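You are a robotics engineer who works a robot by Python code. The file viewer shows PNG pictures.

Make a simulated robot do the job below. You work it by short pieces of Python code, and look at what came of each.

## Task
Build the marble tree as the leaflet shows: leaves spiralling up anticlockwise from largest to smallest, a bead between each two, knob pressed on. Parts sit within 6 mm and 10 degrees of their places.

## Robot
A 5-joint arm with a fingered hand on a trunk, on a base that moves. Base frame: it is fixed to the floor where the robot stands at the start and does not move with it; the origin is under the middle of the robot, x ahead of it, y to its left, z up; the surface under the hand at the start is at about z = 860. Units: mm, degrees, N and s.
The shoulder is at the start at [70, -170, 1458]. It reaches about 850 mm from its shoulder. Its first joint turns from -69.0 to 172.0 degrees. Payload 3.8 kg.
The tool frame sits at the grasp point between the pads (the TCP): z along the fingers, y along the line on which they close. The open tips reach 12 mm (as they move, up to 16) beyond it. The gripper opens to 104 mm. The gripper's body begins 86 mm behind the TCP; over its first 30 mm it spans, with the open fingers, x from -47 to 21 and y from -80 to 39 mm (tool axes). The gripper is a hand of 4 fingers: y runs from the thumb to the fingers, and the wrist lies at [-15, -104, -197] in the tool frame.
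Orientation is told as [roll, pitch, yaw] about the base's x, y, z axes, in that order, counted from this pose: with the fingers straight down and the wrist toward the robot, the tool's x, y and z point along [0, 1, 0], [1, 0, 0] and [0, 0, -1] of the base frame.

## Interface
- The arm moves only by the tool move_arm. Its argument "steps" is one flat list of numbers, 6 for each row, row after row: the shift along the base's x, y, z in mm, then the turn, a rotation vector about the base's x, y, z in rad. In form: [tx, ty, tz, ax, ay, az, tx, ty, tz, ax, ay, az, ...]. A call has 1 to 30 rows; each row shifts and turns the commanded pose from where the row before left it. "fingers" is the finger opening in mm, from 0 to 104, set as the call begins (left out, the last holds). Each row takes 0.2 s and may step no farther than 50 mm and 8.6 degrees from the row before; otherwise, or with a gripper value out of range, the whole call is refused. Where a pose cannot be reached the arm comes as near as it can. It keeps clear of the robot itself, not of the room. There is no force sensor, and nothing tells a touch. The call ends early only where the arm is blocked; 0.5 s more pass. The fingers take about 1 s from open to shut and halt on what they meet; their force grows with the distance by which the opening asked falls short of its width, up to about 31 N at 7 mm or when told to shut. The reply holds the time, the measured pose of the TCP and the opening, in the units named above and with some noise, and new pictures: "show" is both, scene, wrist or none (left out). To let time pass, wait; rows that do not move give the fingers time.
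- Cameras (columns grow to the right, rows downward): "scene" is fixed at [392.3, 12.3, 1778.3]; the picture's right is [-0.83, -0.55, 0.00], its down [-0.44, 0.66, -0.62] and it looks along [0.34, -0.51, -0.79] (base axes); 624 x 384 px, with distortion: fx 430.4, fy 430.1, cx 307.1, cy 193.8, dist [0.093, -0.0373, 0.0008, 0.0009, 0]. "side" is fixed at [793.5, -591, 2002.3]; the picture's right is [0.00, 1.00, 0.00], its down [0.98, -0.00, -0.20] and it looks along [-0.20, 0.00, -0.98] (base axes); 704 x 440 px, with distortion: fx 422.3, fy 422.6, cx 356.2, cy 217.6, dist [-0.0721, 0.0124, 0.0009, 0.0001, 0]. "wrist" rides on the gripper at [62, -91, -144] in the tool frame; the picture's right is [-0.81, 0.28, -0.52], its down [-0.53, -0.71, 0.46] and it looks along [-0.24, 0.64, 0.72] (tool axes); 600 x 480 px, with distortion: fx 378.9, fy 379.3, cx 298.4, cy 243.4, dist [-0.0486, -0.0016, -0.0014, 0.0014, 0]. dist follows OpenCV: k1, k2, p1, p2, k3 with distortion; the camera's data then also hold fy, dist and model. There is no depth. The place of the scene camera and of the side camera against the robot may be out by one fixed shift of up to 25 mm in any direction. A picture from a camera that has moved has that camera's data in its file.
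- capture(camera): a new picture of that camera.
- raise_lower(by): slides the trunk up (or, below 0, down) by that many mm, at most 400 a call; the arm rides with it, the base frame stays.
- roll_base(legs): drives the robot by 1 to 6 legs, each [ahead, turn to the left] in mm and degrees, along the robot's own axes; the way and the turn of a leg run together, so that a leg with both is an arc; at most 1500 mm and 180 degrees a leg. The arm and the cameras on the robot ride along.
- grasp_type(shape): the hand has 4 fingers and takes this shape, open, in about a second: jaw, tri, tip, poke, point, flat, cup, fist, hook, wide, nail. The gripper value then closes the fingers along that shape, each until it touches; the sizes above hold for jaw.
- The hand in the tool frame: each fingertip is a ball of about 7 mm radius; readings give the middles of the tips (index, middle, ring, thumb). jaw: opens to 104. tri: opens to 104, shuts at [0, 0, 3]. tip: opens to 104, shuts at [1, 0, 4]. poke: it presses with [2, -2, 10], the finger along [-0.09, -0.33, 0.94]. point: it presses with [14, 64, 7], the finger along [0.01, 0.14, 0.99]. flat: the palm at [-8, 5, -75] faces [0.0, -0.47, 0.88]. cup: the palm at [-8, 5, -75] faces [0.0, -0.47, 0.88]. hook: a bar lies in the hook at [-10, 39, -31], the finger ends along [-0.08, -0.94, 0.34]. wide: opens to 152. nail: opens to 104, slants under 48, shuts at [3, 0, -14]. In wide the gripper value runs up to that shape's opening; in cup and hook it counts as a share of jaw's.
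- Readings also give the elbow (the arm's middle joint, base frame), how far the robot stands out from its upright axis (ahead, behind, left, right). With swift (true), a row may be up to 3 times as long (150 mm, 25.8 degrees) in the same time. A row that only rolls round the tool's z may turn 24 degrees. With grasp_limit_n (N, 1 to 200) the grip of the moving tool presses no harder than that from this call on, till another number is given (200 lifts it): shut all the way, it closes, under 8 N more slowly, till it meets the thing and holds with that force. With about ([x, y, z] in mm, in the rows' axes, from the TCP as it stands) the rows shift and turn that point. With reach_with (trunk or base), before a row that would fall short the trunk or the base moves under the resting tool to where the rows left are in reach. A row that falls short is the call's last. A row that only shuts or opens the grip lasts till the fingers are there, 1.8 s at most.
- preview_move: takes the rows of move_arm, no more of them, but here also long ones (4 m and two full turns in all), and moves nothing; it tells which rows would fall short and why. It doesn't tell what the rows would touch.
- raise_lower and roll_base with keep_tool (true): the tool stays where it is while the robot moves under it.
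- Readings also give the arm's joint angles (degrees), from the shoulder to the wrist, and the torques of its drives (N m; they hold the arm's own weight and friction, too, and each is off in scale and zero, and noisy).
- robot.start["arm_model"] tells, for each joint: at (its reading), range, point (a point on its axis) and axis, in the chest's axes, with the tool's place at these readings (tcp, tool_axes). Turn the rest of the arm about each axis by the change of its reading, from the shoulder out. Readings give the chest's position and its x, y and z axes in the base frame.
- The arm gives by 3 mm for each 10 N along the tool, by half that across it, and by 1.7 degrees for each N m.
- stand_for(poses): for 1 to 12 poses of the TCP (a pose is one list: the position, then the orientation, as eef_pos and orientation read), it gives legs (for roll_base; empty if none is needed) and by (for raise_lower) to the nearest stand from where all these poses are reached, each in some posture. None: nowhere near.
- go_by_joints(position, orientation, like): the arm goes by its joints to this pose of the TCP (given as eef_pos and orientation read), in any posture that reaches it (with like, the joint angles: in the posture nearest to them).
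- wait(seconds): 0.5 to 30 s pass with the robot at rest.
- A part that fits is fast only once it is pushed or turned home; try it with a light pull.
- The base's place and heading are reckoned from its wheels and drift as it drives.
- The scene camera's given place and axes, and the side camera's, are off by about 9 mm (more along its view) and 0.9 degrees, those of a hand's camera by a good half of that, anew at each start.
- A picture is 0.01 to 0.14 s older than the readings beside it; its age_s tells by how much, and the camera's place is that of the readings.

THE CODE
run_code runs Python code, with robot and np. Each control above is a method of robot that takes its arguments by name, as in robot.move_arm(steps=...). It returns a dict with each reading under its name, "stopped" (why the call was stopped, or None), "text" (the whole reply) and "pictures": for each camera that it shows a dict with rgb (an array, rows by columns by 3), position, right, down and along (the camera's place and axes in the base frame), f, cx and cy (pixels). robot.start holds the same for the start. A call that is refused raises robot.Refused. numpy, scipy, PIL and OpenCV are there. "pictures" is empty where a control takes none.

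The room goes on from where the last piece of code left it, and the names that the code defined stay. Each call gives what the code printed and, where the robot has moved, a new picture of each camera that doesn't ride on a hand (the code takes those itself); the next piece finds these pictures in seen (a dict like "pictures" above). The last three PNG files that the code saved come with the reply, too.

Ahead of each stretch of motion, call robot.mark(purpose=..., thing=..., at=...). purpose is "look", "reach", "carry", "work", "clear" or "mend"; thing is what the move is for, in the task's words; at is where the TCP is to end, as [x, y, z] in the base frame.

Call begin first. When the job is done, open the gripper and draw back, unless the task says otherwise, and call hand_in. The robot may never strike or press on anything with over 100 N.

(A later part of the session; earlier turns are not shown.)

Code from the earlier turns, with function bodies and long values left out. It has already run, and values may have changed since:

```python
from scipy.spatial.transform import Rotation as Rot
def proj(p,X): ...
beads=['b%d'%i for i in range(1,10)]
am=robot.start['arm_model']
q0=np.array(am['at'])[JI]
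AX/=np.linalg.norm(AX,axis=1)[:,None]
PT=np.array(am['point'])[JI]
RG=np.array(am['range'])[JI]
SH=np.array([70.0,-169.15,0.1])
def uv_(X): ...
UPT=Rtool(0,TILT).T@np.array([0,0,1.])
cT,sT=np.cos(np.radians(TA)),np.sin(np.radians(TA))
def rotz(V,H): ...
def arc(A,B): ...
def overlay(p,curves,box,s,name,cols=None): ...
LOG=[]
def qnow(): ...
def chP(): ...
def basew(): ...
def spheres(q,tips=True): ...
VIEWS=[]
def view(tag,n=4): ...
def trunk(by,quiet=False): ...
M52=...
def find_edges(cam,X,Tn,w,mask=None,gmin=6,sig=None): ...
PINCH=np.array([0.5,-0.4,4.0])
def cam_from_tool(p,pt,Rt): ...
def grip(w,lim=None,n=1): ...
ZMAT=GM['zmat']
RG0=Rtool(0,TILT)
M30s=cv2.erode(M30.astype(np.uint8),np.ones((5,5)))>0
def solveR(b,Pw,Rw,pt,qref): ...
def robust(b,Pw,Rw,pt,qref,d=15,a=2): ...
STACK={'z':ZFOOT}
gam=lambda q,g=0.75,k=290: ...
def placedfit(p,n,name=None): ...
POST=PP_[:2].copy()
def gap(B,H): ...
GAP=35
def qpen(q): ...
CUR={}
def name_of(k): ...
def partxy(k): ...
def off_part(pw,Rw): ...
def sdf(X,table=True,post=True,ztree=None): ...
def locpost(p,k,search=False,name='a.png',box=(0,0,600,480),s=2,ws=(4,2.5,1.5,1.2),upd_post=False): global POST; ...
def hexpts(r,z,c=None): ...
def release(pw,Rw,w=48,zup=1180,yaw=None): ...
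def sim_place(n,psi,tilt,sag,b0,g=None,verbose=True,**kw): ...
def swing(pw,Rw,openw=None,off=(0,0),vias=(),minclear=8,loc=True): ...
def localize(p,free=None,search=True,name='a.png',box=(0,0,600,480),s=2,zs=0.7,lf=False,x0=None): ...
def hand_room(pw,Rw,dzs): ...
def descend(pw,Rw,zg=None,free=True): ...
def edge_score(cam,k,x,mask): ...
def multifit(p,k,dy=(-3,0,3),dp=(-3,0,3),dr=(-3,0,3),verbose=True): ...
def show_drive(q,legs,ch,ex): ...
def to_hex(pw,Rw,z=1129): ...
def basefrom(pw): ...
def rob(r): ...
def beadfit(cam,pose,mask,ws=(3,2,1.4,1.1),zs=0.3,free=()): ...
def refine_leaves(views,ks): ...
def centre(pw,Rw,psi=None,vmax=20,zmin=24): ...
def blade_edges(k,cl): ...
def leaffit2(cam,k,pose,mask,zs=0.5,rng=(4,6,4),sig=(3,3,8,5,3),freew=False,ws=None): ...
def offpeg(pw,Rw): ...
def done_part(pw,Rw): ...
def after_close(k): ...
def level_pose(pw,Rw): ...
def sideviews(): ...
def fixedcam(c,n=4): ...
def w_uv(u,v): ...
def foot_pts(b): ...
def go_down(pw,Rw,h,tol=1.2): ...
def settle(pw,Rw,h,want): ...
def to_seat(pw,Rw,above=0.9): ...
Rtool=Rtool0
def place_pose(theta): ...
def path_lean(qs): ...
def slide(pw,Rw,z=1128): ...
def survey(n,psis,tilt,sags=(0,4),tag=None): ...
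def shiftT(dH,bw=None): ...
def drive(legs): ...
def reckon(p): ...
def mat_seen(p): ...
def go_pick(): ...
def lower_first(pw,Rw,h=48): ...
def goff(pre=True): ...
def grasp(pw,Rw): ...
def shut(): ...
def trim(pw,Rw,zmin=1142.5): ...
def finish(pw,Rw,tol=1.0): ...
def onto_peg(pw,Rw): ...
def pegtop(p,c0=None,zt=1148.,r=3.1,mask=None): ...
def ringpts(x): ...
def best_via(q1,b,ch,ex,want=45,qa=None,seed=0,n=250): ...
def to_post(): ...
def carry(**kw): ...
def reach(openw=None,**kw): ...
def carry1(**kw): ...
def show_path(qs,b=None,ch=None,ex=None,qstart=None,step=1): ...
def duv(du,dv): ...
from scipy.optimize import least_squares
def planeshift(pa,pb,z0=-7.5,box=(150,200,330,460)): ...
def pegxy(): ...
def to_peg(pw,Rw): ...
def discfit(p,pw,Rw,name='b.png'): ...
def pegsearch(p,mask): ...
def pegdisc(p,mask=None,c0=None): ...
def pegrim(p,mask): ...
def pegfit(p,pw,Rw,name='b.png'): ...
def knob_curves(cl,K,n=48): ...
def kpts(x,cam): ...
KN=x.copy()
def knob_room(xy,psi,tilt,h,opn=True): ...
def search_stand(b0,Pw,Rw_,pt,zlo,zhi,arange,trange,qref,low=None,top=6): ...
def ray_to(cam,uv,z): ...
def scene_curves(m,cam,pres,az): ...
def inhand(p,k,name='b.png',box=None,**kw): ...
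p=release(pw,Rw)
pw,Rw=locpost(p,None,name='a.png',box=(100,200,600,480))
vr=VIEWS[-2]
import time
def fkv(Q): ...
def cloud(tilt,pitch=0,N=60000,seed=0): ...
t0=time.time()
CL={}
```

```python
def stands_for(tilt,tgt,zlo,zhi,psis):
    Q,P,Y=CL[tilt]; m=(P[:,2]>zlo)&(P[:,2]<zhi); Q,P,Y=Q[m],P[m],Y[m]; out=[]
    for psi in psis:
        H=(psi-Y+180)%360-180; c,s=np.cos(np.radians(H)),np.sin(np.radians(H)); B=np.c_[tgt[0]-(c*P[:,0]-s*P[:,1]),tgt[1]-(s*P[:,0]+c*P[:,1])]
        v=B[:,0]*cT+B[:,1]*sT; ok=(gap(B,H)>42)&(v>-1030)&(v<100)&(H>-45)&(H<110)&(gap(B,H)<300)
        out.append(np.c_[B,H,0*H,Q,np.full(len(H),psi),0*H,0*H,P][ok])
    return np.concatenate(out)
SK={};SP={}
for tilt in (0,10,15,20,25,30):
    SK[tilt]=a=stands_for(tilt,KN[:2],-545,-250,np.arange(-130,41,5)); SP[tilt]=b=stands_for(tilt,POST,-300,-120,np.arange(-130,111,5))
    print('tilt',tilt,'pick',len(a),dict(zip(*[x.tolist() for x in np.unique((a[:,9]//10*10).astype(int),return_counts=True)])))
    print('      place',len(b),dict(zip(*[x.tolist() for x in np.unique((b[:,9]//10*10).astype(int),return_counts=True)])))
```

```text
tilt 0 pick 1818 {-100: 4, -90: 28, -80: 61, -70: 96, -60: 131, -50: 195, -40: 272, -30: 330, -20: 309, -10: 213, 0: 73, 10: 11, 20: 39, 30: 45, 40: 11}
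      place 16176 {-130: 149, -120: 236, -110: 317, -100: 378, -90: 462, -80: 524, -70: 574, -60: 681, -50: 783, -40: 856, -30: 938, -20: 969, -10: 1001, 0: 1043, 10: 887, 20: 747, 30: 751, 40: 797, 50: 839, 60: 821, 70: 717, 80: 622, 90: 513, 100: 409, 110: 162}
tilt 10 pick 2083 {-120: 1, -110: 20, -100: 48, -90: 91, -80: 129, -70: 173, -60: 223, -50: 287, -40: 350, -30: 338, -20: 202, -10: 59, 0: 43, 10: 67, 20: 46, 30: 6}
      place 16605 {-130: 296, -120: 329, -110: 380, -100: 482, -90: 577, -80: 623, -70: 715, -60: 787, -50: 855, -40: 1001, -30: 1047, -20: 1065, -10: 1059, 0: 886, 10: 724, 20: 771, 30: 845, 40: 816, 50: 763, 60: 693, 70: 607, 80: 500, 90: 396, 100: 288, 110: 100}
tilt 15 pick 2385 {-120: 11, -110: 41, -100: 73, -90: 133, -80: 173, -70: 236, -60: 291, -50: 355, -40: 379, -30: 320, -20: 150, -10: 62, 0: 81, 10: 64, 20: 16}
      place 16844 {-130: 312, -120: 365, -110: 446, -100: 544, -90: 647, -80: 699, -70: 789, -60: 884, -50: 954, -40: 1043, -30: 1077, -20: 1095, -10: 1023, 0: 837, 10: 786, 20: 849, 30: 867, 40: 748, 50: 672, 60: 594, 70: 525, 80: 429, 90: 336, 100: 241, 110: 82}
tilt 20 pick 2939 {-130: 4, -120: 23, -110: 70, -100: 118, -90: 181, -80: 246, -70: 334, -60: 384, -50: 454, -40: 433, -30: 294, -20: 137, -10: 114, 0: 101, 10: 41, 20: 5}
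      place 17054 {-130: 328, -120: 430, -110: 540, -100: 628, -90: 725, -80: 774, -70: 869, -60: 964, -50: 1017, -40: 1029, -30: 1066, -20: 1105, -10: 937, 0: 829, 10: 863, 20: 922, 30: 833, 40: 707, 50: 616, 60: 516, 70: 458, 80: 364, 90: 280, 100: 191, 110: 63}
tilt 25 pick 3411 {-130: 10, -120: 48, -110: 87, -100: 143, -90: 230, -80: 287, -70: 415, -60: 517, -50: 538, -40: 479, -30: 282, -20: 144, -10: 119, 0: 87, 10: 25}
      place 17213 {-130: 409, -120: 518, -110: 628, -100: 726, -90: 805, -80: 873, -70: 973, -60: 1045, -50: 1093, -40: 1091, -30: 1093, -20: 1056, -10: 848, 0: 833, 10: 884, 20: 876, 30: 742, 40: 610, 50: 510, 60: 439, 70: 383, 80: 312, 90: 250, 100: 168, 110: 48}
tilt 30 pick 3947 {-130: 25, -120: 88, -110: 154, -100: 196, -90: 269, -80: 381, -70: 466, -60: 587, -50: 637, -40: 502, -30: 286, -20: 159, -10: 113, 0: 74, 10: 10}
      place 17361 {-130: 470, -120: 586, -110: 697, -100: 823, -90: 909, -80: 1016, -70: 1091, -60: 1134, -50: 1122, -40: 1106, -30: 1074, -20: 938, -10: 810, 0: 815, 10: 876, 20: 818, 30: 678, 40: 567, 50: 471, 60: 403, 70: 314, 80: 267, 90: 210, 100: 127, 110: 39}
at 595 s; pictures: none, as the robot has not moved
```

```python
A=SK[0]; b0=basew(); res=[]
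for s in A[(A[:,9]>=-90)&(A[:,9]<=-50)]:
    a,t,e=arc(b0,s)
    if abs(e)<25: res.append((abs(e),a,t,s))
print(len(res))
for psi in (-85,-75,-65,-55):
    seeds=[r_ for r_ in res if abs(r_[3][9]-psi)<6]
    if not seeds: continue
    qref=np.median([r_[3][4:9] for r_ in seeds],0); aa=[r_[1] for r_ in seeds]; tt=[r_[2] for r_ in seeds]
    r2=search_stand(b0,KN[:2],Rtool(psi,0),PINCH,-545,-250,np.arange(min(aa)-30,max(aa)+31,12.),np.arange(min(tt)-6,max(tt)+7,2.5),qref,top=2)
    for o in r2:
        X,rr=spheres(o[4]); X=rotz(X,o[3][2])+np.r_[o[3][:2],0]; low=ZMAT+21-o[5]; d=[(sdf(X+[0,0,low+h],table=False)-rr) for h in (0,40,80,120)]
        print(psi,'c %.1f arc %.0f %.0f'%o[:3],'uv',uv_(np.r_[o[3][:2],0])[0,:2].round(),round(o[3][2]),o[4].round(),'z %.0f [%.0f %.0f] dq %.1f gap %.0f'%o[5:],'room',[(round(x.min()),int(x.argmin())) for x in d])
```

```text
6
at 595 s; pictures: none, as the robot has not moved
```

```python
for tilt in (0,10,15):
    A=SK[tilt]; print('tilt',tilt)
    for psi in range(-90,-25,10):
        S=A[A[:,9]==psi]
        if not len(S): continue
        E=np.array([arc(b0,s) for s in S]); pen=np.array([qpen(s[4:9]) for s in S]); c=np.abs(E[:,2])/30+np.abs(E[:,0])/300+pen
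        for i in np.argsort(c)[:2]: print('  ',psi,'uv',uv_(np.r_[S[i,:2],0])[0,:2].round(),round(S[i,2]),S[i,4:9].round(),'z',S[i,14].round(),'arc',E[i].round())
```

```text
tilt 0
   -90 uv [193. -29.] 63 [ 49.  67.  19. -92.  92.] z -289.0 arc [435.  40. 137.]
   -90 uv [190.  -4.] 60 [ 48.  65.  20. -91.  92.] z -301.0 arc [451.  37. 164.]
   -80 uv [185. -59.] 62 [ 49.  65.  27. -92.  85.] z -273.0 arc [403.  39. 133.]
   -80 uv [193. -54.] 58 [ 46.  60.  32. -94.  87.] z -294.0 arc [406.  35. 142.]
   -70 uv [ 194. -146.] 68 [ 49.  66.  27. -90.  81.] z -267.0 arc [337.  45.  64.]
   -70 uv [ 192. -134.] 66 [ 49.  65.  31. -93.  80.] z -252.0 arc [346.  42.  78.]
   -60 uv [ 194. -196.] 71 [ 51.  66.  25. -85.  74.] z -261.0 arc [295.  48.  32.]
   -60 uv [ 188. -185.] 72 [ 52.  68.  23. -84.  73.] z -253.0 arc [302.  48.  42.]
   -50 uv [ 200. -228.] 69 [ 50.  61.  31. -84.  69.] z -270.0 arc [266.  45.  19.]
   -50 uv [ 195. -227.] 71 [ 51.  63.  24. -78.  69.] z -288.0 arc [265.  47.  19.]
   -40 uv [ 199. -263.] 70 [ 53.  61.  25. -75.  61.] z -281.0 arc [234.  47.   1.]
   -40 uv [ 199. -252.] 68 [ 51.  58.  24. -71.  63.] z -317.0 arc [244.  45.  10.]
   -30 uv [ 197. -280.] 68 [ 57.  58.  29. -74.  50.] z -256.0 arc [217.  44.   1.]
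   -30 uv [ 184. -240.] 62 [ 56.  55.  31. -73.  49.] z -269.0 arc [244.  39.  42.]
tilt 10
   -90 uv [ 193. -138.] 68 [ 47.  65.  25. -92. 104.] z -279.0 arc [345.  45.  67.]
   -90 uv [ 195. -116.] 66 [ 45.  60.  20. -84. 107.] z -342.0 arc [362.  42.  84.]
   -80 uv [ 182. -142.] 65 [ 47.  63.  34. -93.  95.] z -255.0 arc [332.  41.  86.]
   -80 uv [ 172. -133.] 67 [ 48.  65.  25. -85.  95.] z -280.0 arc [337.  43.  93.]
   -70 uv [ 201. -245.] 74 [ 49.  65.  27. -85.  93.] z -268.0 arc [253.  50.  -0.]
   -70 uv [ 199. -246.] 75 [ 49.  67.  25. -85.  92.] z -257.0 arc [251.  52.  -1.]
   -60 uv [ 202. -274.] 72 [ 49.  62.  29. -81.  86.] z -276.0 arc [226.  49. -11.]
   -60 uv [ 196. -278.] 77 [ 51.  66.  20. -76.  84.] z -273.0 arc [221.  53. -15.]
   -50 uv [ 189. -276.] 71 [ 51.  60.  21. -68.  77.] z -307.0 arc [218.  47.   3.]
   -50 uv [ 202. -304.] 73 [ 51.  61.  22. -70.  79.] z -301.0 arc [198.  50. -25.]
   -40 uv [ 186. -299.] 69 [ 57.  59.  24. -68.  65.] z -270.0 arc [195.  46.  -1.]
   -40 uv [ 192. -271.] 62 [ 51.  51.  28. -65.  69.] z -332.0 arc [221.  39.  19.]
   -30 uv [ 186. -309.] 65 [ 62.  54.  24. -65.  54.] z -260.0 arc [185.  41.   1.]
   -30 uv [ 181. -250.] 53 [ 58.  44.  33. -67.  53.] z -285.0 arc [228.  30.  57.]
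tilt 15
   -90 uv [ 205. -208.] 74 [ 46.  66.  25. -92. 112.] z -277.0 arc [290.  50.  11.]
   -90 uv [ 206. -208.] 73 [ 46.  66.  29. -95. 111.] z -259.0 arc [290.  50.  12.]
   -80 uv [ 190. -215.] 72 [ 46.  64.  28. -87. 103.] z -272.0 arc [275.  48.  27.]
   -80 uv [ 192. -199.] 68 [ 43.  60.  27. -83. 106.] z -321.0 arc [289.  45.  40.]
   -70 uv [ 198. -264.] 73 [ 46.  62.  26. -79.  99.] z -300.0 arc [234.  50.  -4.]
   -70 uv [ 188. -258.] 74 [ 48.  65.  26. -81.  96.] z -262.0 arc [235.  51.   5.]
   -60 uv [ 194. -285.] 71 [ 49.  61.  32. -80.  89.] z -264.0 arc [211.  48.  -6.]
   -60 uv [ 200. -295.] 73 [ 47.  60.  25. -72.  92.] z -311.0 arc [205.  50. -19.]
   -50 uv [ 177. -287.] 69 [ 53.  59.  24. -68.  78.] z -280.0 arc [202.  46.  11.]
   -50 uv [ 184. -264.] 66 [ 48.  54.  22. -60.  83.] z -356.0 arc [224.  42.  22.]
   -40 uv [ 182. -279.] 60 [ 53.  49.  29. -63.  69.] z -311.0 arc [207.  37.  28.]
   -40 uv [ 177. -277.] 60 [ 55.  50.  30. -65.  68.] z -291.0 arc [206.  37.  32.]
   -30 uv [ 187. -292.] 54 [ 61.  43.  34. -66.  56.] z -259.0 arc [197.  31.  27.]
   -30 uv [ 172. -271.] 54 [ 62.  44.  23. -57.  54.] z -296.0 arc [205.  30.  51.]
at 595 s; pictures: none, as the robot has not moved
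```

```python
KT=8; psi=-68
r2=search_stand(b0,KN[:2],Rtool(psi,KT),PINCH,-545,-200,np.arange(225,300,6.),np.arange(42,58,1.),np.array([48,63,27,-84,90.]),top=4)
for o in r2:
    X,rr=spheres(o[4]); X=rotz(X,o[3][2])+np.r_[o[3][:2],0]; low=ZMAT+21-o[5]; d=[(sdf(X+[0,0,low+h],table=False)-rr) for h in (0,40,80,120)]
    print(psi,'c %.1f arc %.0f %.0f'%o[:3],'uv',uv_(np.r_[o[3][:2],0])[0,:2].round(),round(o[3][2]),o[4].round(),'z %.0f [%.0f %.0f] dq %.1f gap %.0f'%o[5:],'room',[(round(x.min()),int(x.argmin())) for x in d],'chest low',round(low))
o=r2[0]; bp=o[3]
CL[KT]=cloud(KT,N=200000); SP[KT]=stands_for(KT,POST,-275,-190,np.arange(-60,61,10))
for ps in range(-60,61,10):
    S=SP[KT][SP[KT][:,9]==ps]; E=np.array([arc(bp,s) for s in S]); pen=np.array([qpen(s[4:9]) for s in S]); c=np.abs(E[:,2])/20+np.abs(E[:,0])/300+np.abs(E[:,1])/60+pen+np.abs(S[:,4:9]-o[4]).max(1)/80
    for i in np.argsort(c)[:2]: print('  ',ps,round(c[i],1),'uv',uv_(np.r_[S[i,:2],0])[0,:2].round(),round(S[i,2]),S[i,4:9].round(),'z',S[i,14].round(),'arc',E[i].round())
print(min(l['chest position'][2] for l in LOG))
```

```text
Traceback (most recent call last):
  File "code277", line 6, in <module>
    o=r2[0]; bp=o[3]
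      ~~^^^
IndexError: list index out of range
at 595 s; pictures: none, as the robot has not moved
```

```python
for KT,psi in ((8,-60),(8,-55),(10,-65),(10,-60),(10,-55),(12,-66),(12,-60),(15,-70),(15,-62)):
    r2=search_stand(b0,KN[:2],Rtool(psi,KT),PINCH,-545,-200,np.arange(200,300,8.),np.arange(38,58,1.5),np.array([48,60,27,-78,88.]),top=1)
    for o in r2:
        X,rr=spheres(o[4]); X=rotz(X,o[3][2])+np.r_[o[3][:2],0]; low=ZMAT+21-o[5]; d=[(sdf(X+[0,0,low+h],table=False)-rr) for h in (0,40,80,120)]
        print(KT,psi,'c %.1f arc %.0f %.0f'%o[:3],'uv',uv_(np.r_[o[3][:2],0])[0,:2].round(),round(o[3][2]),o[4].round(),'z %.0f [%.0f %.0f] dq %.1f gap %.0f'%o[5:],'room',[(round(x.min()),int(x.argmin())) for x in d],'chest low',round(low))
print(min(l['chest position'][2] for l in LOG)); print(robot.start['text'][:1500])
```

```text
8 -60 c 11.0 arc 256 48 uv [ 206. -243.] 72 [ 46.  59.  15. -68.  88.] z -365 [-404 -300] dq 8.7 gap 35 room [(17, 1), (17, 1), (28, 0), (42, 17)] chest low 1257
8 -55 c 10.5 arc 248 48 uv [ 203. -250.] 72 [ 47.  59.  13. -63.  84.] z -370 [-407 -313] dq 7.4 gap 38 room [(14, 1), (14, 1), (26, 0), (40, 17)] chest low 1261
10 -65 c 10.8 arc 264 50 uv [ 206. -235.] 73 [ 46.  60.  11. -65.  94.] z -376 [-411 -328] dq 6.3 gap 36 room [(22, 1), (22, 1), (31, 0), (44, 17)] chest low 1268
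10 -60 c 10.0 arc 256 48 uv [ 206. -243.] 72 [ 45.  58.  13. -63.  91.] z -387 [-420 -342] dq 5.6 gap 35 room [(18, 1), (18, 1), (29, 0), (42, 17)] chest low 1278
10 -55 c 9.4 arc 240 47 uv [ 202. -258.] 70 [ 46.  57.  17. -64.  86.] z -371 [-409 -311] dq 7.6 gap 38 room [(15, 1), (15, 1), (27, 0), (40, 17)] chest low 1262
12 -66 c 9.5 arc 256 48 uv [ 206. -243.] 72 [ 44.  58.  16. -68.  97.] z -375 [-412 -321] dq 6.9 gap 35 room [(24, 1), (24, 1), (32, 0), (44, 17)] chest low 1267
12 -60 c 9.3 arc 248 48 uv [ 203. -250.] 72 [ 45.  57.  13. -61.  92.] z -385 [-419 -340] dq 5.5 gap 38 room [(20, 1), (20, 1), (29, 0), (42, 17)] chest low 1277
15 -70 c 8.5 arc 256 48 uv [ 206. -243.] 72 [ 42.  57.  18. -68. 104.] z -382 [-417 -333] dq 5.8 gap 35 room [(29, 1), (29, 1), (35, 17), (46, 17)] chest low 1274
15 -62 c 7.5 arc 240 47 uv [ 202. -258.] 70 [ 42.  56.  19. -64.  97.] z -384 [-419 -335] dq 5.8 gap 38 room [(23, 1), (23, 1), (31, 0), (43, 17)] chest low 1275
1169.0
time_s: 0.0
eef_pos: [408.0, -642.9, 1101.5]
orientation: [0.0, 0.0, 0.1]
grip_width: 103.5
shape: jaw
fingertips: [[6.0, 57.8, 3.0], [-10.6, 59.0, 4.2], [-28.2, 59.3, 0.0], [0.5, -59.0, 1.7]]
joint angles: [-53.0, 100.6, 0.0, 62.5, 0.0, 27.5, 100.6]
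joint torques: [6.99, 10.23, 1.0, -2.47, 0.22, 0.06, 0.24]
elbow: [138.4, -503.8, 1472.5]
trunk travel left (down, up): [-910.0, 30.0]
robot x, y, heading: [3.2, 2.0, 0.2]
stands out: [484.0, 272.0, 309.0, 707.0]
chest position: [-0.0, -0.5, 1457.6]
chest axes: [[1.0, 0.0, 0.0], [0.0, 1.0, 0.0003], [0.0, -0.0003, 1.0]]
at 595 s; pictures: none, as the robot has not moved
```

```python
CL[5]=cloud(5,N=200000); SK[5]=stands_for(5,KN[:2],-545,-250,np.arange(-130,41,5))
for tilt in (0,5,10):
    A=SK[tilt]; out=[]
    for s in A[(A[:,9]>=-95)&(A[:,9]<=-55)&(A[:,14]<-300)]:
        rb=robust(s[:3],KN[:2],Rtool(s[9],tilt),PINCH,s[4:9],12,1.8)
        if rb is None: continue
        q,z,z0,z1,dq=rb; gp=gap(s[:2],s[2]); c=dq/2+(z1-z0)/60+qpen(q)+max(0,GAP+10-gp)/8; out.append((c,s,rb,gp))
    out.sort(key=lambda o:o[0])
    for c,s,rb,gp in out[:5]: print(tilt,s[9],'c %.1f'%c,'uv',uv_(np.r_[s[:2],0])[0,:2].round(),round(s[2]),rb[0].round(),'z %.0f [%.0f %.0f] dq %.1f'%rb[1:],'gap',round(gp),'arc',np.round(arc(b0,s)))
```

```text
0 -55.0 c 4.1 uv [201.  88.] 36 [ 34.  43.  35. -63.  68.] z -463 [-487 -435] dq 6.5 gap 56 arc [475.  13. 307.]
0 -55.0 c 4.2 uv [205.  99.] 34 [ 33.  42.  40. -66.  68.] z -454 [-478 -424] dq 6.5 gap 57 arc [479.  11. 321.]
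0 -55.0 c 4.2 uv [188.  33.] 44 [ 38.  46.  26. -61.  71.] z -455 [-481 -423] dq 6.4 gap 57 arc [444.  20. 250.]
0 -55.0 c 4.2 uv [183.   0.] 47 [ 40.  48.  24. -61.  71.] z -442 [-470 -407] dq 6.3 gap 57 arc [424.  24. 219.]
0 -60.0 c 4.2 uv [181.  73.] 42 [ 40.  48.  24. -61.  71.] z -442 [-470 -407] dq 6.3 gap 65 arc [468.  19. 286.]
5 -55.0 c 3.8 uv [206.  88.] 33 [ 32.  40.  38. -59.  72.] z -481 [-500 -457] dq 6.2 gap 57 arc [470.  10. 315.]
5 -55.0 c 3.8 uv [203.  38.] 40 [ 33.  42.  31. -56.  76.] z -494 [-513 -472] dq 6.3 gap 47 arc [449.  17. 256.]
5 -60.0 c 3.9 uv [198.  66.] 40 [ 34.  43.  28. -56.  79.] z -489 [-510 -466] dq 6.3 gap 52 arc [467.  17. 279.]
5 -60.0 c 3.9 uv [192.  54.] 42 [ 36.  45.  23. -54.  79.] z -487 [-509 -462] dq 6.3 gap 54 arc [460.  19. 265.]
5 -60.0 c 3.9 uv [210.  71.] 36 [ 30.  41.  42. -65.  78.] z -469 [-491 -441] dq 6.2 gap 48 arc [468.  12. 291.]
10 -55.0 c 3.6 uv [206.  24.] 39 [ 30.  40.  36. -54.  80.] z -501 [-517 -481] dq 6.1 gap 45 arc [438.  15. 249.]
10 -60.0 c 3.6 uv [206.  95.] 34 [ 30.  40.  36. -54.  80.] z -501 [-517 -481] dq 6.1 gap 56 arc [477.  10. 318.]
10 -60.0 c 3.6 uv [205.  75.] 36 [ 30.  40.  35. -54.  82.] z -502 [-519 -483] dq 6.1 gap 52 arc [468.  13. 295.]
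10 -55.0 c 3.7 uv [198.   6.] 40 [ 32.  41.  35. -55.  80.] z -487 [-504 -466] dq 6.1 gap 51 arc [423.  17. 238.]
10 -60.0 c 3.7 uv [204.  20.] 40 [ 29.  41.  39. -60.  85.] z -485 [-503 -462] dq 6.1 gap 45 arc [437.  17. 242.]
at 595 s; pictures: none, as the robot has not moved
```

```python
KT=15
cands=[]
for psi in (-64,-61,-58):
    r2=search_stand(b0,KN[:2],Rtool(psi,KT),PINCH,-545,-200,np.arange(215,260,3.),np.arange(42,52,0.75),np.array([44,56,20,-64,95.]),top=30)
    r2=[o for o in r2 if o[9]>=40][:2]
    for o in r2:
        X,rr=spheres(o[4]); X=rotz(X,o[3][2])+np.r_[o[3][:2],0]; low=ZMAT+21-o[5]; d=[(sdf(X+[0,0,low+h],table=False)-rr) for h in (0,40,80,120)]
        print(psi,'c %.1f arc %.0f %.1f'%o[:3],'uv',uv_(np.r_[o[3][:2],0])[0,:2].round(),round(o[3][2]),o[4].round(),'z %.0f [%.0f %.0f] dq %.1f gap %.0f'%o[5:],'room',[(round(x.min()),int(x.argmin())) for x in d],'chest low',round(low)); cands.append((psi,o))
bp=cands[2][1][3]; qp=cands[2][1][4]
SP[KT]=stands_for(KT,POST,-275,-190,np.arange(-60,61,10))
for ps in range(-60,61,10):
    S=SP[KT][SP[KT][:,9]==ps]; E=np.array([arc(bp,s) for s in S]); pen=np.array([qpen(s[4:9]) for s in S]); c=np.abs(E[:,2])/20+np.abs(E[:,0])/300+np.abs(E[:,1])/60+pen+np.abs(S[:,4:9]-qp).max(1)/80
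    for i in np.argsort(c)[:2]: print('  ',ps,round(c[i],1),'uv',uv_(np.r_[S[i,:2],0])[0,:2].round(),round(S[i,2]),S[i,4:9].round(),'z',S[i,14].round(),'arc',E[i].round())
```

```text
-64 c 8.1 arc 239 48.0 uv [ 200. -258.] 71 [ 43.  57.  19. -66.  98.] z -369 [-407 -310] dq 7.2 gap 41 room [(24, 1), (24, 1), (32, 0), (43, 17)] chest low 1261
-64 c 8.3 arc 242 48.8 uv [ 200. -255.] 72 [ 44.  58.  16. -64.  98.] z -378 [-413 -328] dq 5.9 gap 41 room [(24, 1), (24, 1), (32, 0), (43, 17)] chest low 1269
-61 c 7.5 arc 236 47.2 uv [ 200. -261.] 71 [ 43.  56.  19. -64.  96.] z -378 [-414 -327] dq 6.0 gap 40 room [(22, 1), (22, 1), (31, 0), (42, 17)] chest low 1270
-61 c 7.8 arc 233 47.2 uv [ 199. -264.] 71 [ 44.  56.  20. -65.  95.] z -369 [-407 -309] dq 7.2 gap 42 room [(22, 1), (22, 1), (31, 0), (42, 17)] chest low 1260
-58 c 7.2 arc 230 46.5 uv [ 199. -267.] 70 [ 44.  55.  19. -62.  93.] z -377 [-413 -325] dq 6.1 gap 41 room [(20, 1), (20, 1), (29, 0), (41, 17)] chest low 1268
-58 c 7.5 arc 227 46.5 uv [ 198. -270.] 70 [ 44.  56.  21. -64.  93.] z -367 [-406 -305] dq 7.5 gap 42 room [(20, 1), (20, 1), (29, 0), (41, 17)] chest low 1259
   -60 2.3 uv [ 183. -311.] 66 [130. 136.  69. -97. -20.] z -192.0 arc [-51.  -5.  13.]
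   -60 2.4 uv [ 185. -325.] 68 [131. 138.  72. -98. -20.] z -192.0 arc [-64.  -3.  10.]
   -50 2.7 uv [ 183. -273.] 56 [132. 128.  60. -97. -33.] z -206.0 arc [-14. -15.  15.]
   -50 3.3 uv [ 167. -300.] 60 [134. 131.  62. -95. -32.] z -226.0 arc [-42. -11.  27.]
   -40 3.1 uv [ 201. -271.] -24 [-49. 134.  83.   9. 156.] z -238.0 arc [ -6. -94.  -8.]
   -40 3.6 uv [ 184. -254.] -21 [-50. 131.  76.  14. 155.] z -236.0 arc [ -8. -92.  17.]
   -30 2.9 uv [ 172. -284.] -15 [-49. 122.  76.  16. 143.] z -265.0 arc [-39. -85.   4.]
   -30 3.0 uv [ 226. -236.] -23 [-45. 127.  75.  25. 142.] z -214.0 arc [ 41. -94.   3.]
   -20 2.7 uv [ 190. -270.] -16 [-46. 121.  71.  30. 134.] z -232.0 arc [-14. -86.   1.]
   -20 2.7 uv [ 161. -302.] -12 [-47. 120.  73.  26. 136.] z -246.0 arc [-62. -83.   0.]
   -10 3.0 uv [ 143. -327.] -10 [-44. 122.  68.  37. 132.] z -206.0 arc [-95. -81.  -2.]
   -10 3.2 uv [ 155. -301.] -10 [-45. 119.  64.  39. 129.] z -218.0 arc [-65. -81.   6.]
   0 2.9 uv [ 158. -312.] -3 [-48. 109.  59.  45. 116.] z -270.0 arc [-70. -74.   1.]
   0 2.9 uv [ 198. -260.] -6 [-48. 107.  54.  53. 112.] z -266.0 arc [ -0. -76.   3.]
   10 3.2 uv [  89. -421.] 7 [-48. 109.  59.  45. 116.] z -270.0 arc [-205.  -64.    2.]
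   10 3.2 uv [ 157. -308.] -4 [-46. 114.  50.  62. 113.] z -200.0 arc [-68. -74.   3.]
   20 3.2 uv [ 168. -302.] 7 [-51. 100.  37.  74.  99.] z -262.0 arc [-55. -64.   4.]
   20 3.2 uv [ 170. -306.] 1 [-49. 108.  43.  72. 103.] z -224.0 arc [-57. -70.  -3.]
   30 3.3 uv [ 151. -344.] 9 [-52. 102.  37.  78.  95.] z -251.0 arc [-101.  -61.   -3.]
   30 3.3 uv [ 137. -356.] 7 [-49. 109.  37.  80. 100.] z -203.0 arc [-119.  -64.   -1.]
   40 3.4 uv [ 153. -357.] 21 [-56.  92.  21.  92.  85.] z -267.0 arc [-110.  -50.   -2.]
   40 3.5 uv [ 113. -408.] 17 [-53. 101.  32.  83.  92.] z -246.0 arc [-176.  -53.    4.]
   50 3.7 uv [  99. -460.] 20 [-54. 104.  35.  85.  88.] z -242.0 arc [-230.  -51.   -4.]
   50 3.8 uv [  46. -576.] 23 [-49. 111.  41.  78.  99.] z -202.0 arc [-360.  -47.    0.]
   60 3.6 uv [  98. -476.] 25 [-57. 102.  26.  95.  81.] z -228.0 arc [-244.  -46.    1.]
   60 3.8 uv [ 100. -472.] 26 [-57. 101.  25.  97.  81.] z -230.0 arc [-239.  -45.    3.]
at 595 s; pictures: none, as the robot has not moved
```

```python
psi,o=cands[2]; g=np.r_[o[3],1270,o[4],psi,0,0,0,0,0]
UPT30=globals().get('UPT30',UPT.copy()); UPT=Rtool(0,KT).T@np.array([0,0,1.])
CUR.update(n=19,k='knob',g=g,psi=psi,tilt=KT,tag=0,zg=ZMAT+21,arc=o,legs=None)
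print(partxy('knob'),name_of('knob'),STACK); show_drive(qnow(),[o[1:3]],chP()[2],None)
pw,Rw=go_pick()
b=basefrom(pw); q,z=solveR(b,KN[:2],Rtool(psi,KT),PINCH,o[4]); print(q,z+chP()[2])
vs=best_via(q,b,chP()[2],None,n=400); show_path(vs+[q],b,step=2)
```

```text
[ 990.95 -241.71] knob {'z': 1136.0, 'dz': 1.5}
[(32, 18), (34, 18), (34, 18), (56, 18), (110, 3), (118, 9), (114, 10), (134, 12), (154, 19), (161, 19), (158, 19), (161, 19), (168, 19)] gap [176. 158. 134. 113.  95.  79.  66.  55.  47.  42.  40.  41.  45.]
t 598.5 stopped None tcp [821.7, -188.8, 1183.6] [33.5, -0.9, 70.4] w 48.9 q [-45.5  90.3  34.2  79.  115.4] chest [118.0, -310.9, 1452.9] H 74.73
loc [ 4.09  3.44 -0.31 -0.02  0.   -0.12  0.    0.    0.  ] n 75 med 0.2 T [20.93 13.2  -4.28] pinch [ 824.09 -235.56 1179.24] yaw 66.2 tilt 33.5 pitch 0.9
seen 76 base [ 115.41 -305.64   70.45] planned [ 114.85 -308.54   70.58]
[ 42.97  55.87  17.97 -62.72  96.15] 1069.2516990425263
plain: clear 28 len 483 lean 36 | via [array([-24.,  68.,  42.,  17., 112.])] clear 55 len 327 lean 23
[-45.  89.  35.  76. 115.] tcp [ 864.   16. 1174.] min 169 19 lean 18
[-41.  83.  38.  62. 115.] tcp [ 890.   19. 1128.] min 183 19 lean 16
[-36.  77.  41.  46. 114.] tcp [ 922.   22. 1085.] min 165 9 lean 15
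[-30.  71.  42.  30. 113.] tcp [ 954.   27. 1055.] min 125 17 lean 17
[-23.  67.  42.  14. 112.] tcp [ 990.   35. 1041.] min 86 17 lean 20
[-14.  64.  41.  -1. 110.] tcp [1023.   39. 1038.] min 62 17 lean 22
[ -4.  61.  39. -16. 108.] tcp [1048.   40. 1039.] min 55 17 lean 23
[  8.  59.  34. -30. 105.] tcp [1059.   40. 1043.] min 57 17 lean 21
[ 21.  57.  29. -44. 102.] tcp [1055.   43. 1050.] min 61 17 lean 15
[ 35.  56.  22. -56.  98.] tcp [1035.   51. 1063.] min 73 17 lean 6
[ 43.  56.  18. -63.  96.] tcp [1018.   57. 1073.] min 87 17 lean 0
least 55
at 598 s; pictures: scene, side, a.png
```

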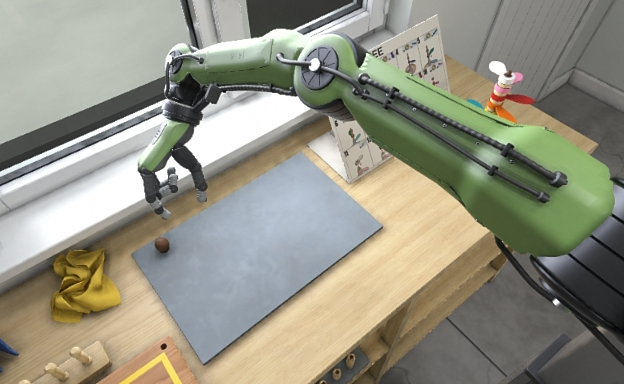

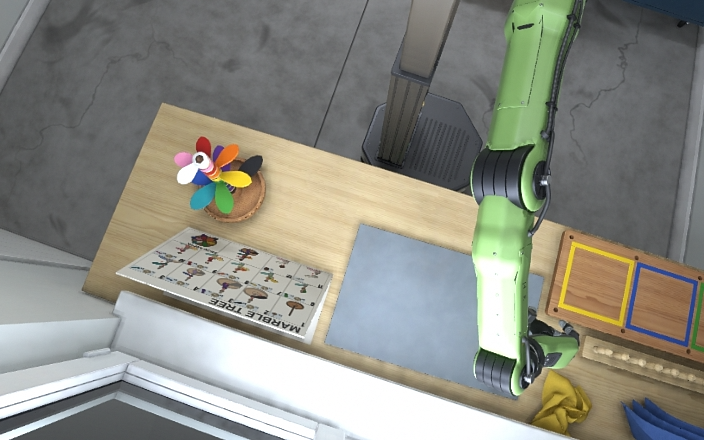

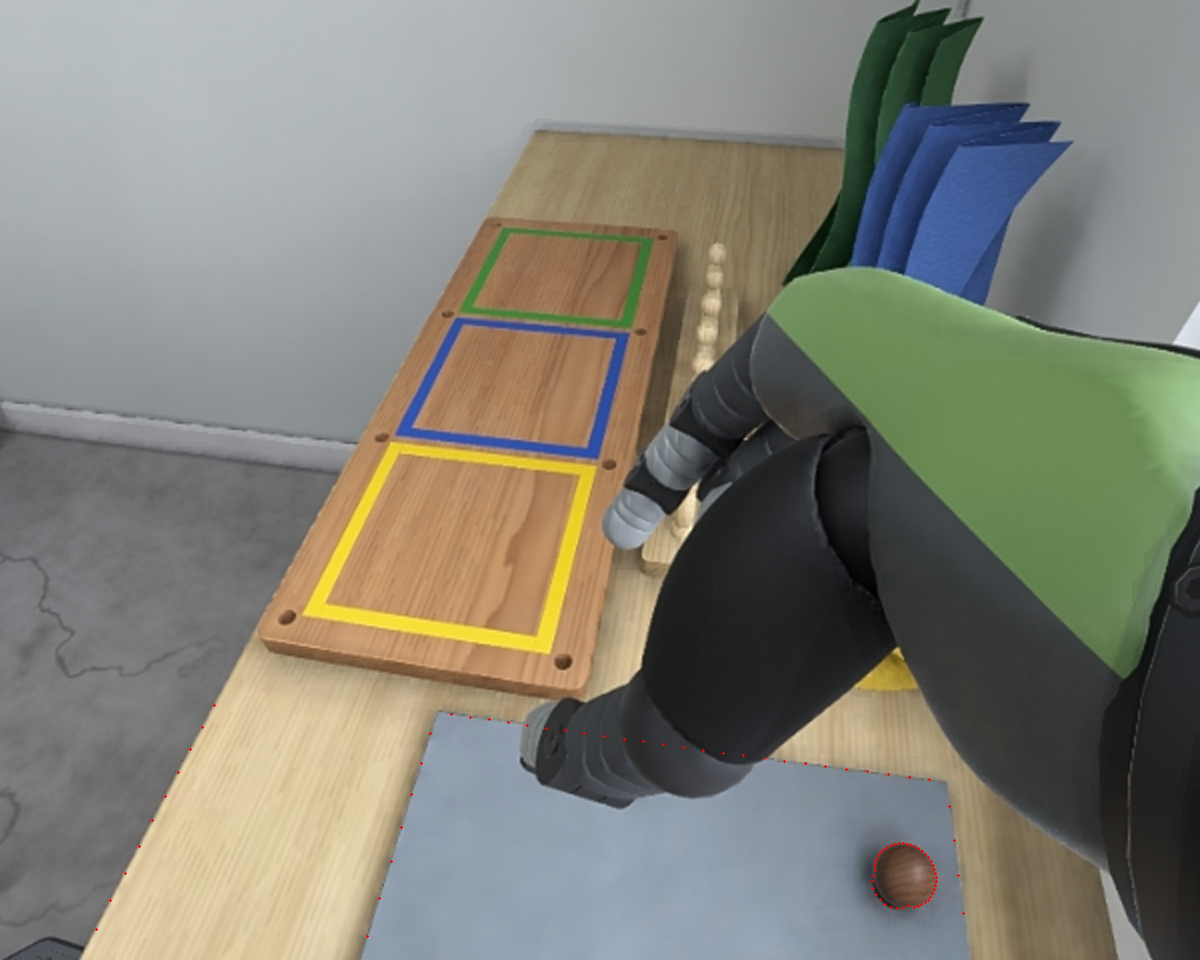

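```python
def goff(pre=True):
    return rotz(np.array([1.0,0.1] if CUR['k'] in beads else ([0.7,0.4] if CUR['k']=='knob' else [0.6,0.8])),CUR['psi'])
pw,Rw=swing(pw,Rw,openw=46,off=goff(),vias=vs)
room=hand_room(pw,Rw,[0,-50,-100,-130,-150,-175]); print(room)
if min(room)>14:
    trunk(ZMAT+62-(pw+Rw@PINCH)[2]); p=view('knob lowered',8); pw,Rw=localize(p,search=False,name='a.png',zs=0.5); off_part(pw,Rw)
```

```text
to [ 43.13  56.    18.01 -62.85  95.96] hover z 1071 clear 56
t 603.1 stopped None tcp [986.5, -183.8, 1074.2] [14.9, -0.1, -56.8] w 45.5 q [ 43.   56.   18.1 -62.9  96.1] chest [117.9, -310.4, 1452.9] H 74.73
loc [-1.03 -1.73 -0.01  0.01  0.02  0.92  0.    0.    0.  ] n 45 med 0.28 T [15.87 -4.2  -3.35] pinch [ 990.47 -245.07 1070.44] yaw -60.2 tilt 14.9 pitch 0.1
  pinch off part (grip xy) [ 2.68 -2.09] above mat 200.1
[87.5, 47.1, 29.3, 22.0, 21.0, 21.0]
t 605.3 stopped None tcp [986.1, -183.6, 936.9] [15.0, -0.1, -56.7] w 45.5 q [ 42.8  55.9  18.  -62.6  96.2] chest [117.6, -310.7, 1315.2] H 74.73
loc [-0.37 -0.95 -0.02  0.01  0.04 -0.16  0.    0.    0.  ] n 32 med 0.3 T [16.18 -2.43 -3.51] pinch [ 989.92 -245.47  932.73] yaw -60.2 tilt 15.0 pitch 0.1
  pinch off part (grip xy) [ 2.76 -2.76] above mat 62.4
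at 605 s; pictures: scene, side, b.png, a.png
```

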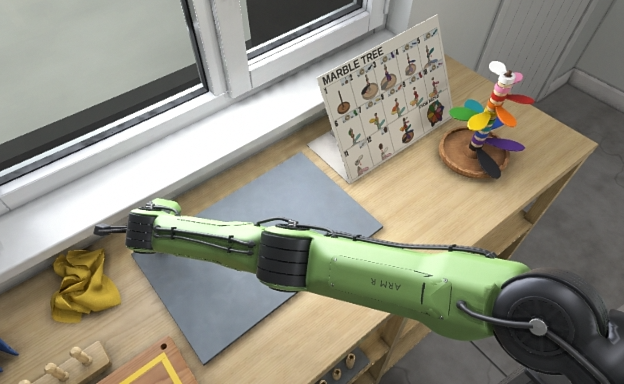

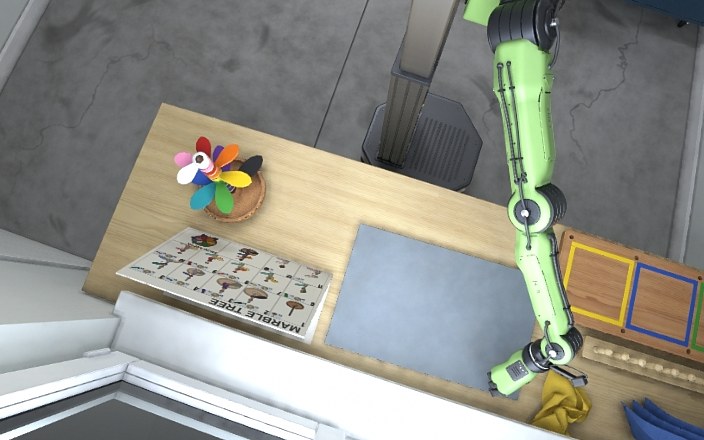

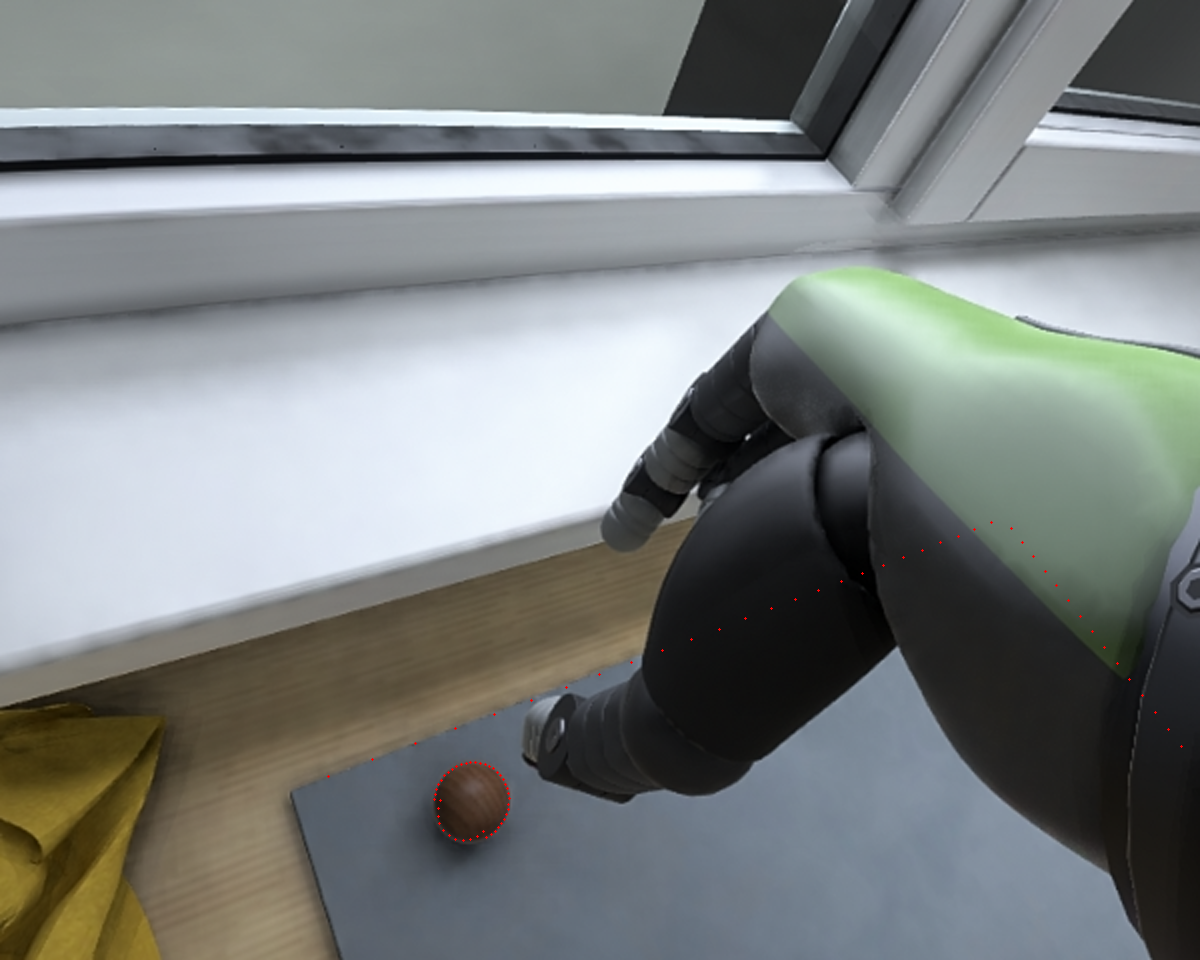

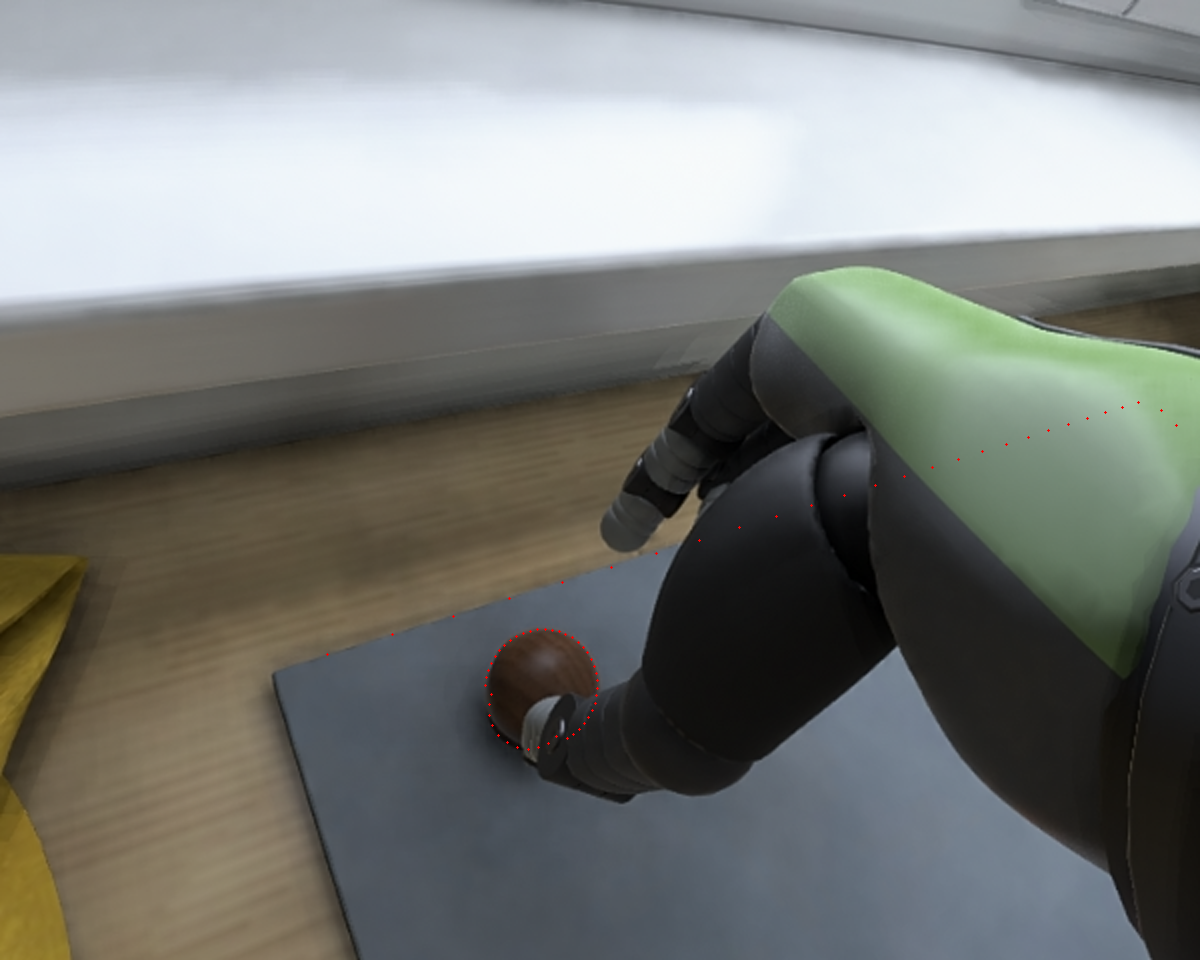

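```python
pw,Rw=centre(pw,Rw,zmin=46); e=off_part(pw,Rw)
if abs(e[0]-0.7)<2.5 and abs(e[1]-0.4)<1.5:
    pw,Rw=descend(pw,Rw,ZMAT+21.6)
```

```text
centre [ 43.34  56.24  19.23 -64.16  95.65] 942.0175175260368
t 605.8 stopped None tcp [986.8, -180.7, 946.7] [15.0, -0.1, -56.7] w 45.5 q [ 43.3  56.3  19.4 -64.1  95.7] chest [117.7, -310.6, 1315.2] H 74.73
loc [ 0.35  1.28  0.03  0.03  0.04 -0.34  0.    0.    0.  ] n 29 med 0.33 T [17.97  4.57 -3.85] pinch [ 991.66 -241.45  942.28] yaw -60.5 tilt 15.1 pitch 0.1
  pinch off part (grip xy) [0.13 0.74] above mat 71.9
  pinch off part (grip xy) [0.13 0.74] above mat 71.9
t 607.0 stopped None tcp [987.7, -180.0, 895.9] [15.1, 0.1, -56.8] w 45.5 q [ 43.5  56.3  19.1 -64.1  95.5] chest [117.6, -310.6, 1266.3] H 74.73
dtq [-0.88 -1.02  0.02  0.07  0.06]
loc [-0.06 -0.57 -0.12 -0.    0.02  0.38  0.    0.    0.  ] n 27 med 0.35 T [16.29 -2.46 -3.47] pinch [ 991.82 -241.23  892.01] yaw -60.2 tilt 15.1 pitch -0.0
  pinch off part (grip xy) [0.02 1.  ] above mat 21.7
at 607 s; pictures: scene, side, a.png
```

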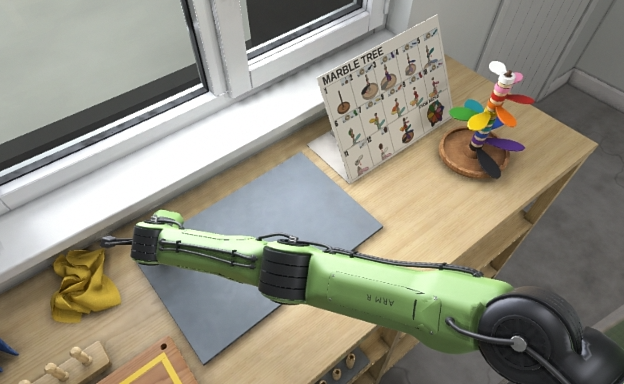

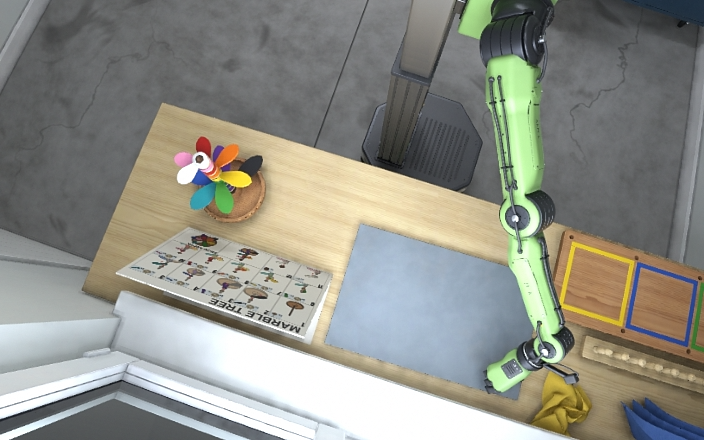

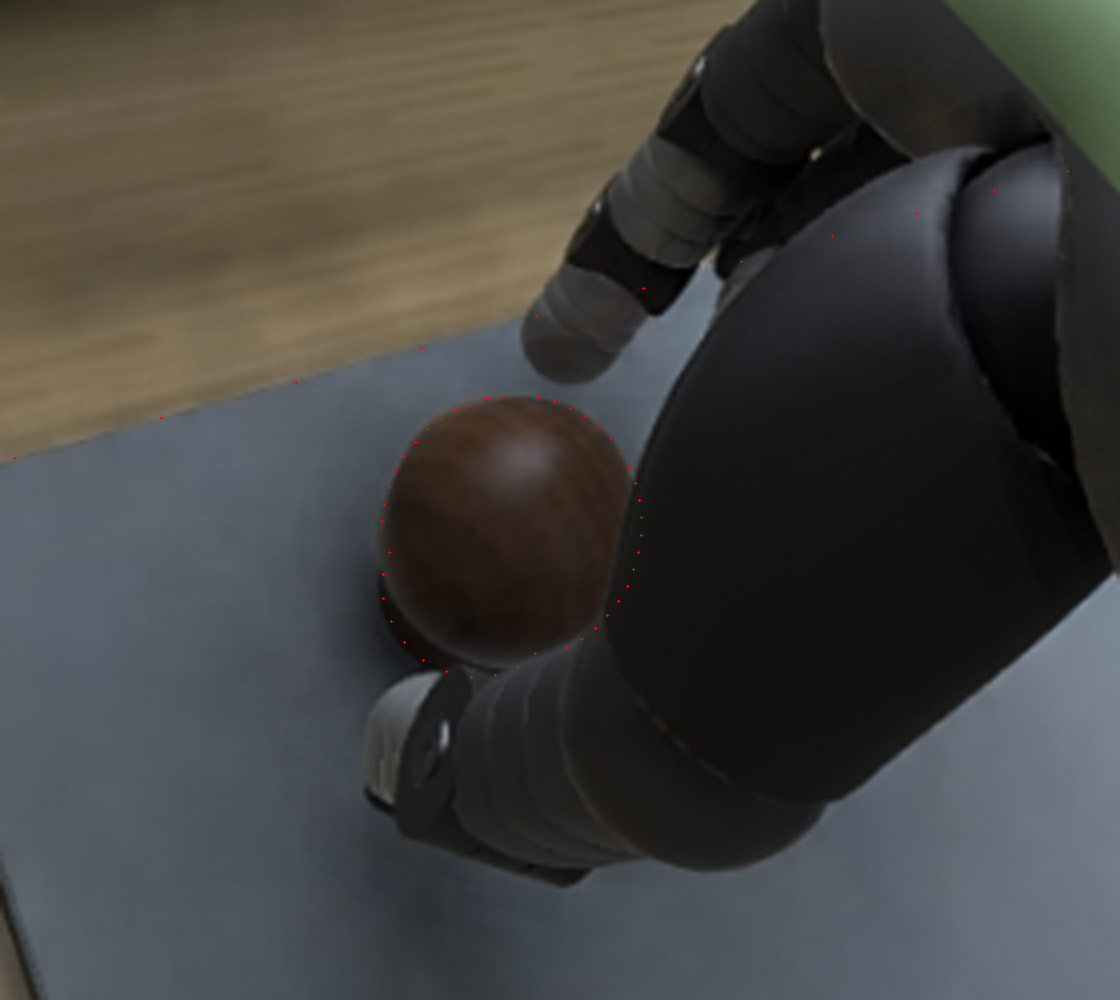

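```python
RGK=Rtool(0,KT)
def cam_k(p): return cam_from_tool(p,-RGK@PINCH,RGK)
def knob_pts(x,cam):
    R=Rot.from_euler('XY',x[3:5],degrees=True).as_matrix(); o=x[:3]-R@[0,0,KN[2]]; X,T,use=knob_curves(R.T@(cam['position']-o),KN[2:],n=72); return (X@R.T+o),T@R.T,use
def knobfit(p,x0,mask,zs=0.4,ts=3,name=None,ws=(4,2.5,1.6),gmin=3):
    cam=cam_k(p); x=np.array(x0,float); x0=x.copy()
    for w in ws:
        X,T,use=knob_pts(x,cam); e,n_,ok=find_edges(cam,X,T,w,mask,gmin=gmin); ok&=use
        o=least_squares(lambda x:np.r_[rob((((proj(cam,knob_pts(x,cam)[0])-e)*n_).sum(1)/0.5)[ok]),(x-x0)/[3,3,zs,ts,ts]],x); x=o.x
    print('knob in hand',x.round(2),'n',ok[:72].sum(),ok[72:].sum(),'med',round(np.median(np.abs(o.fun[:-5]))*.5,2))
    if name: overlay(gam(p,.55),[proj(cam,knob_pts(x,cam)[0][use])],(245,255,350,365),9,name)
    return x
pk0=view('knob before',20); xk0=knobfit(pk0,[0,-1,-1,0,0],M52,zs=1.0,ts=0.01)
r=grip(0,6,n=1); 
if r['grip_width']>33: grip(0,6,n=2)
pk1=view('knob touched',20); xk1=knobfit(pk1,xk0,M30s,name='a.png')
```

```text
knob in hand [-0.48 -1.06 -0.66  0.    0.  ] n 28 4 med 0.22
t 608.5 stopped None tcp [987.9, -180.2, 895.5] [15.1, 0.1, -56.8] w 28.7 q [ 43.5  56.3  19.  -64.   95.5] chest [117.9, -310.5, 1266.2] H 74.73
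tips [-0.7, 18.9, 3.6] [-0.3, -22.8, 2.5] tq [9.09, 12.33, 1.07, 5.41, 0.21, 0.43, 0.22]
knob in hand [-1.02 -0.8  -0.68  2.16  0.49] n 28 4 med 0.21
at 609 s; pictures: scene, side, a.png
```

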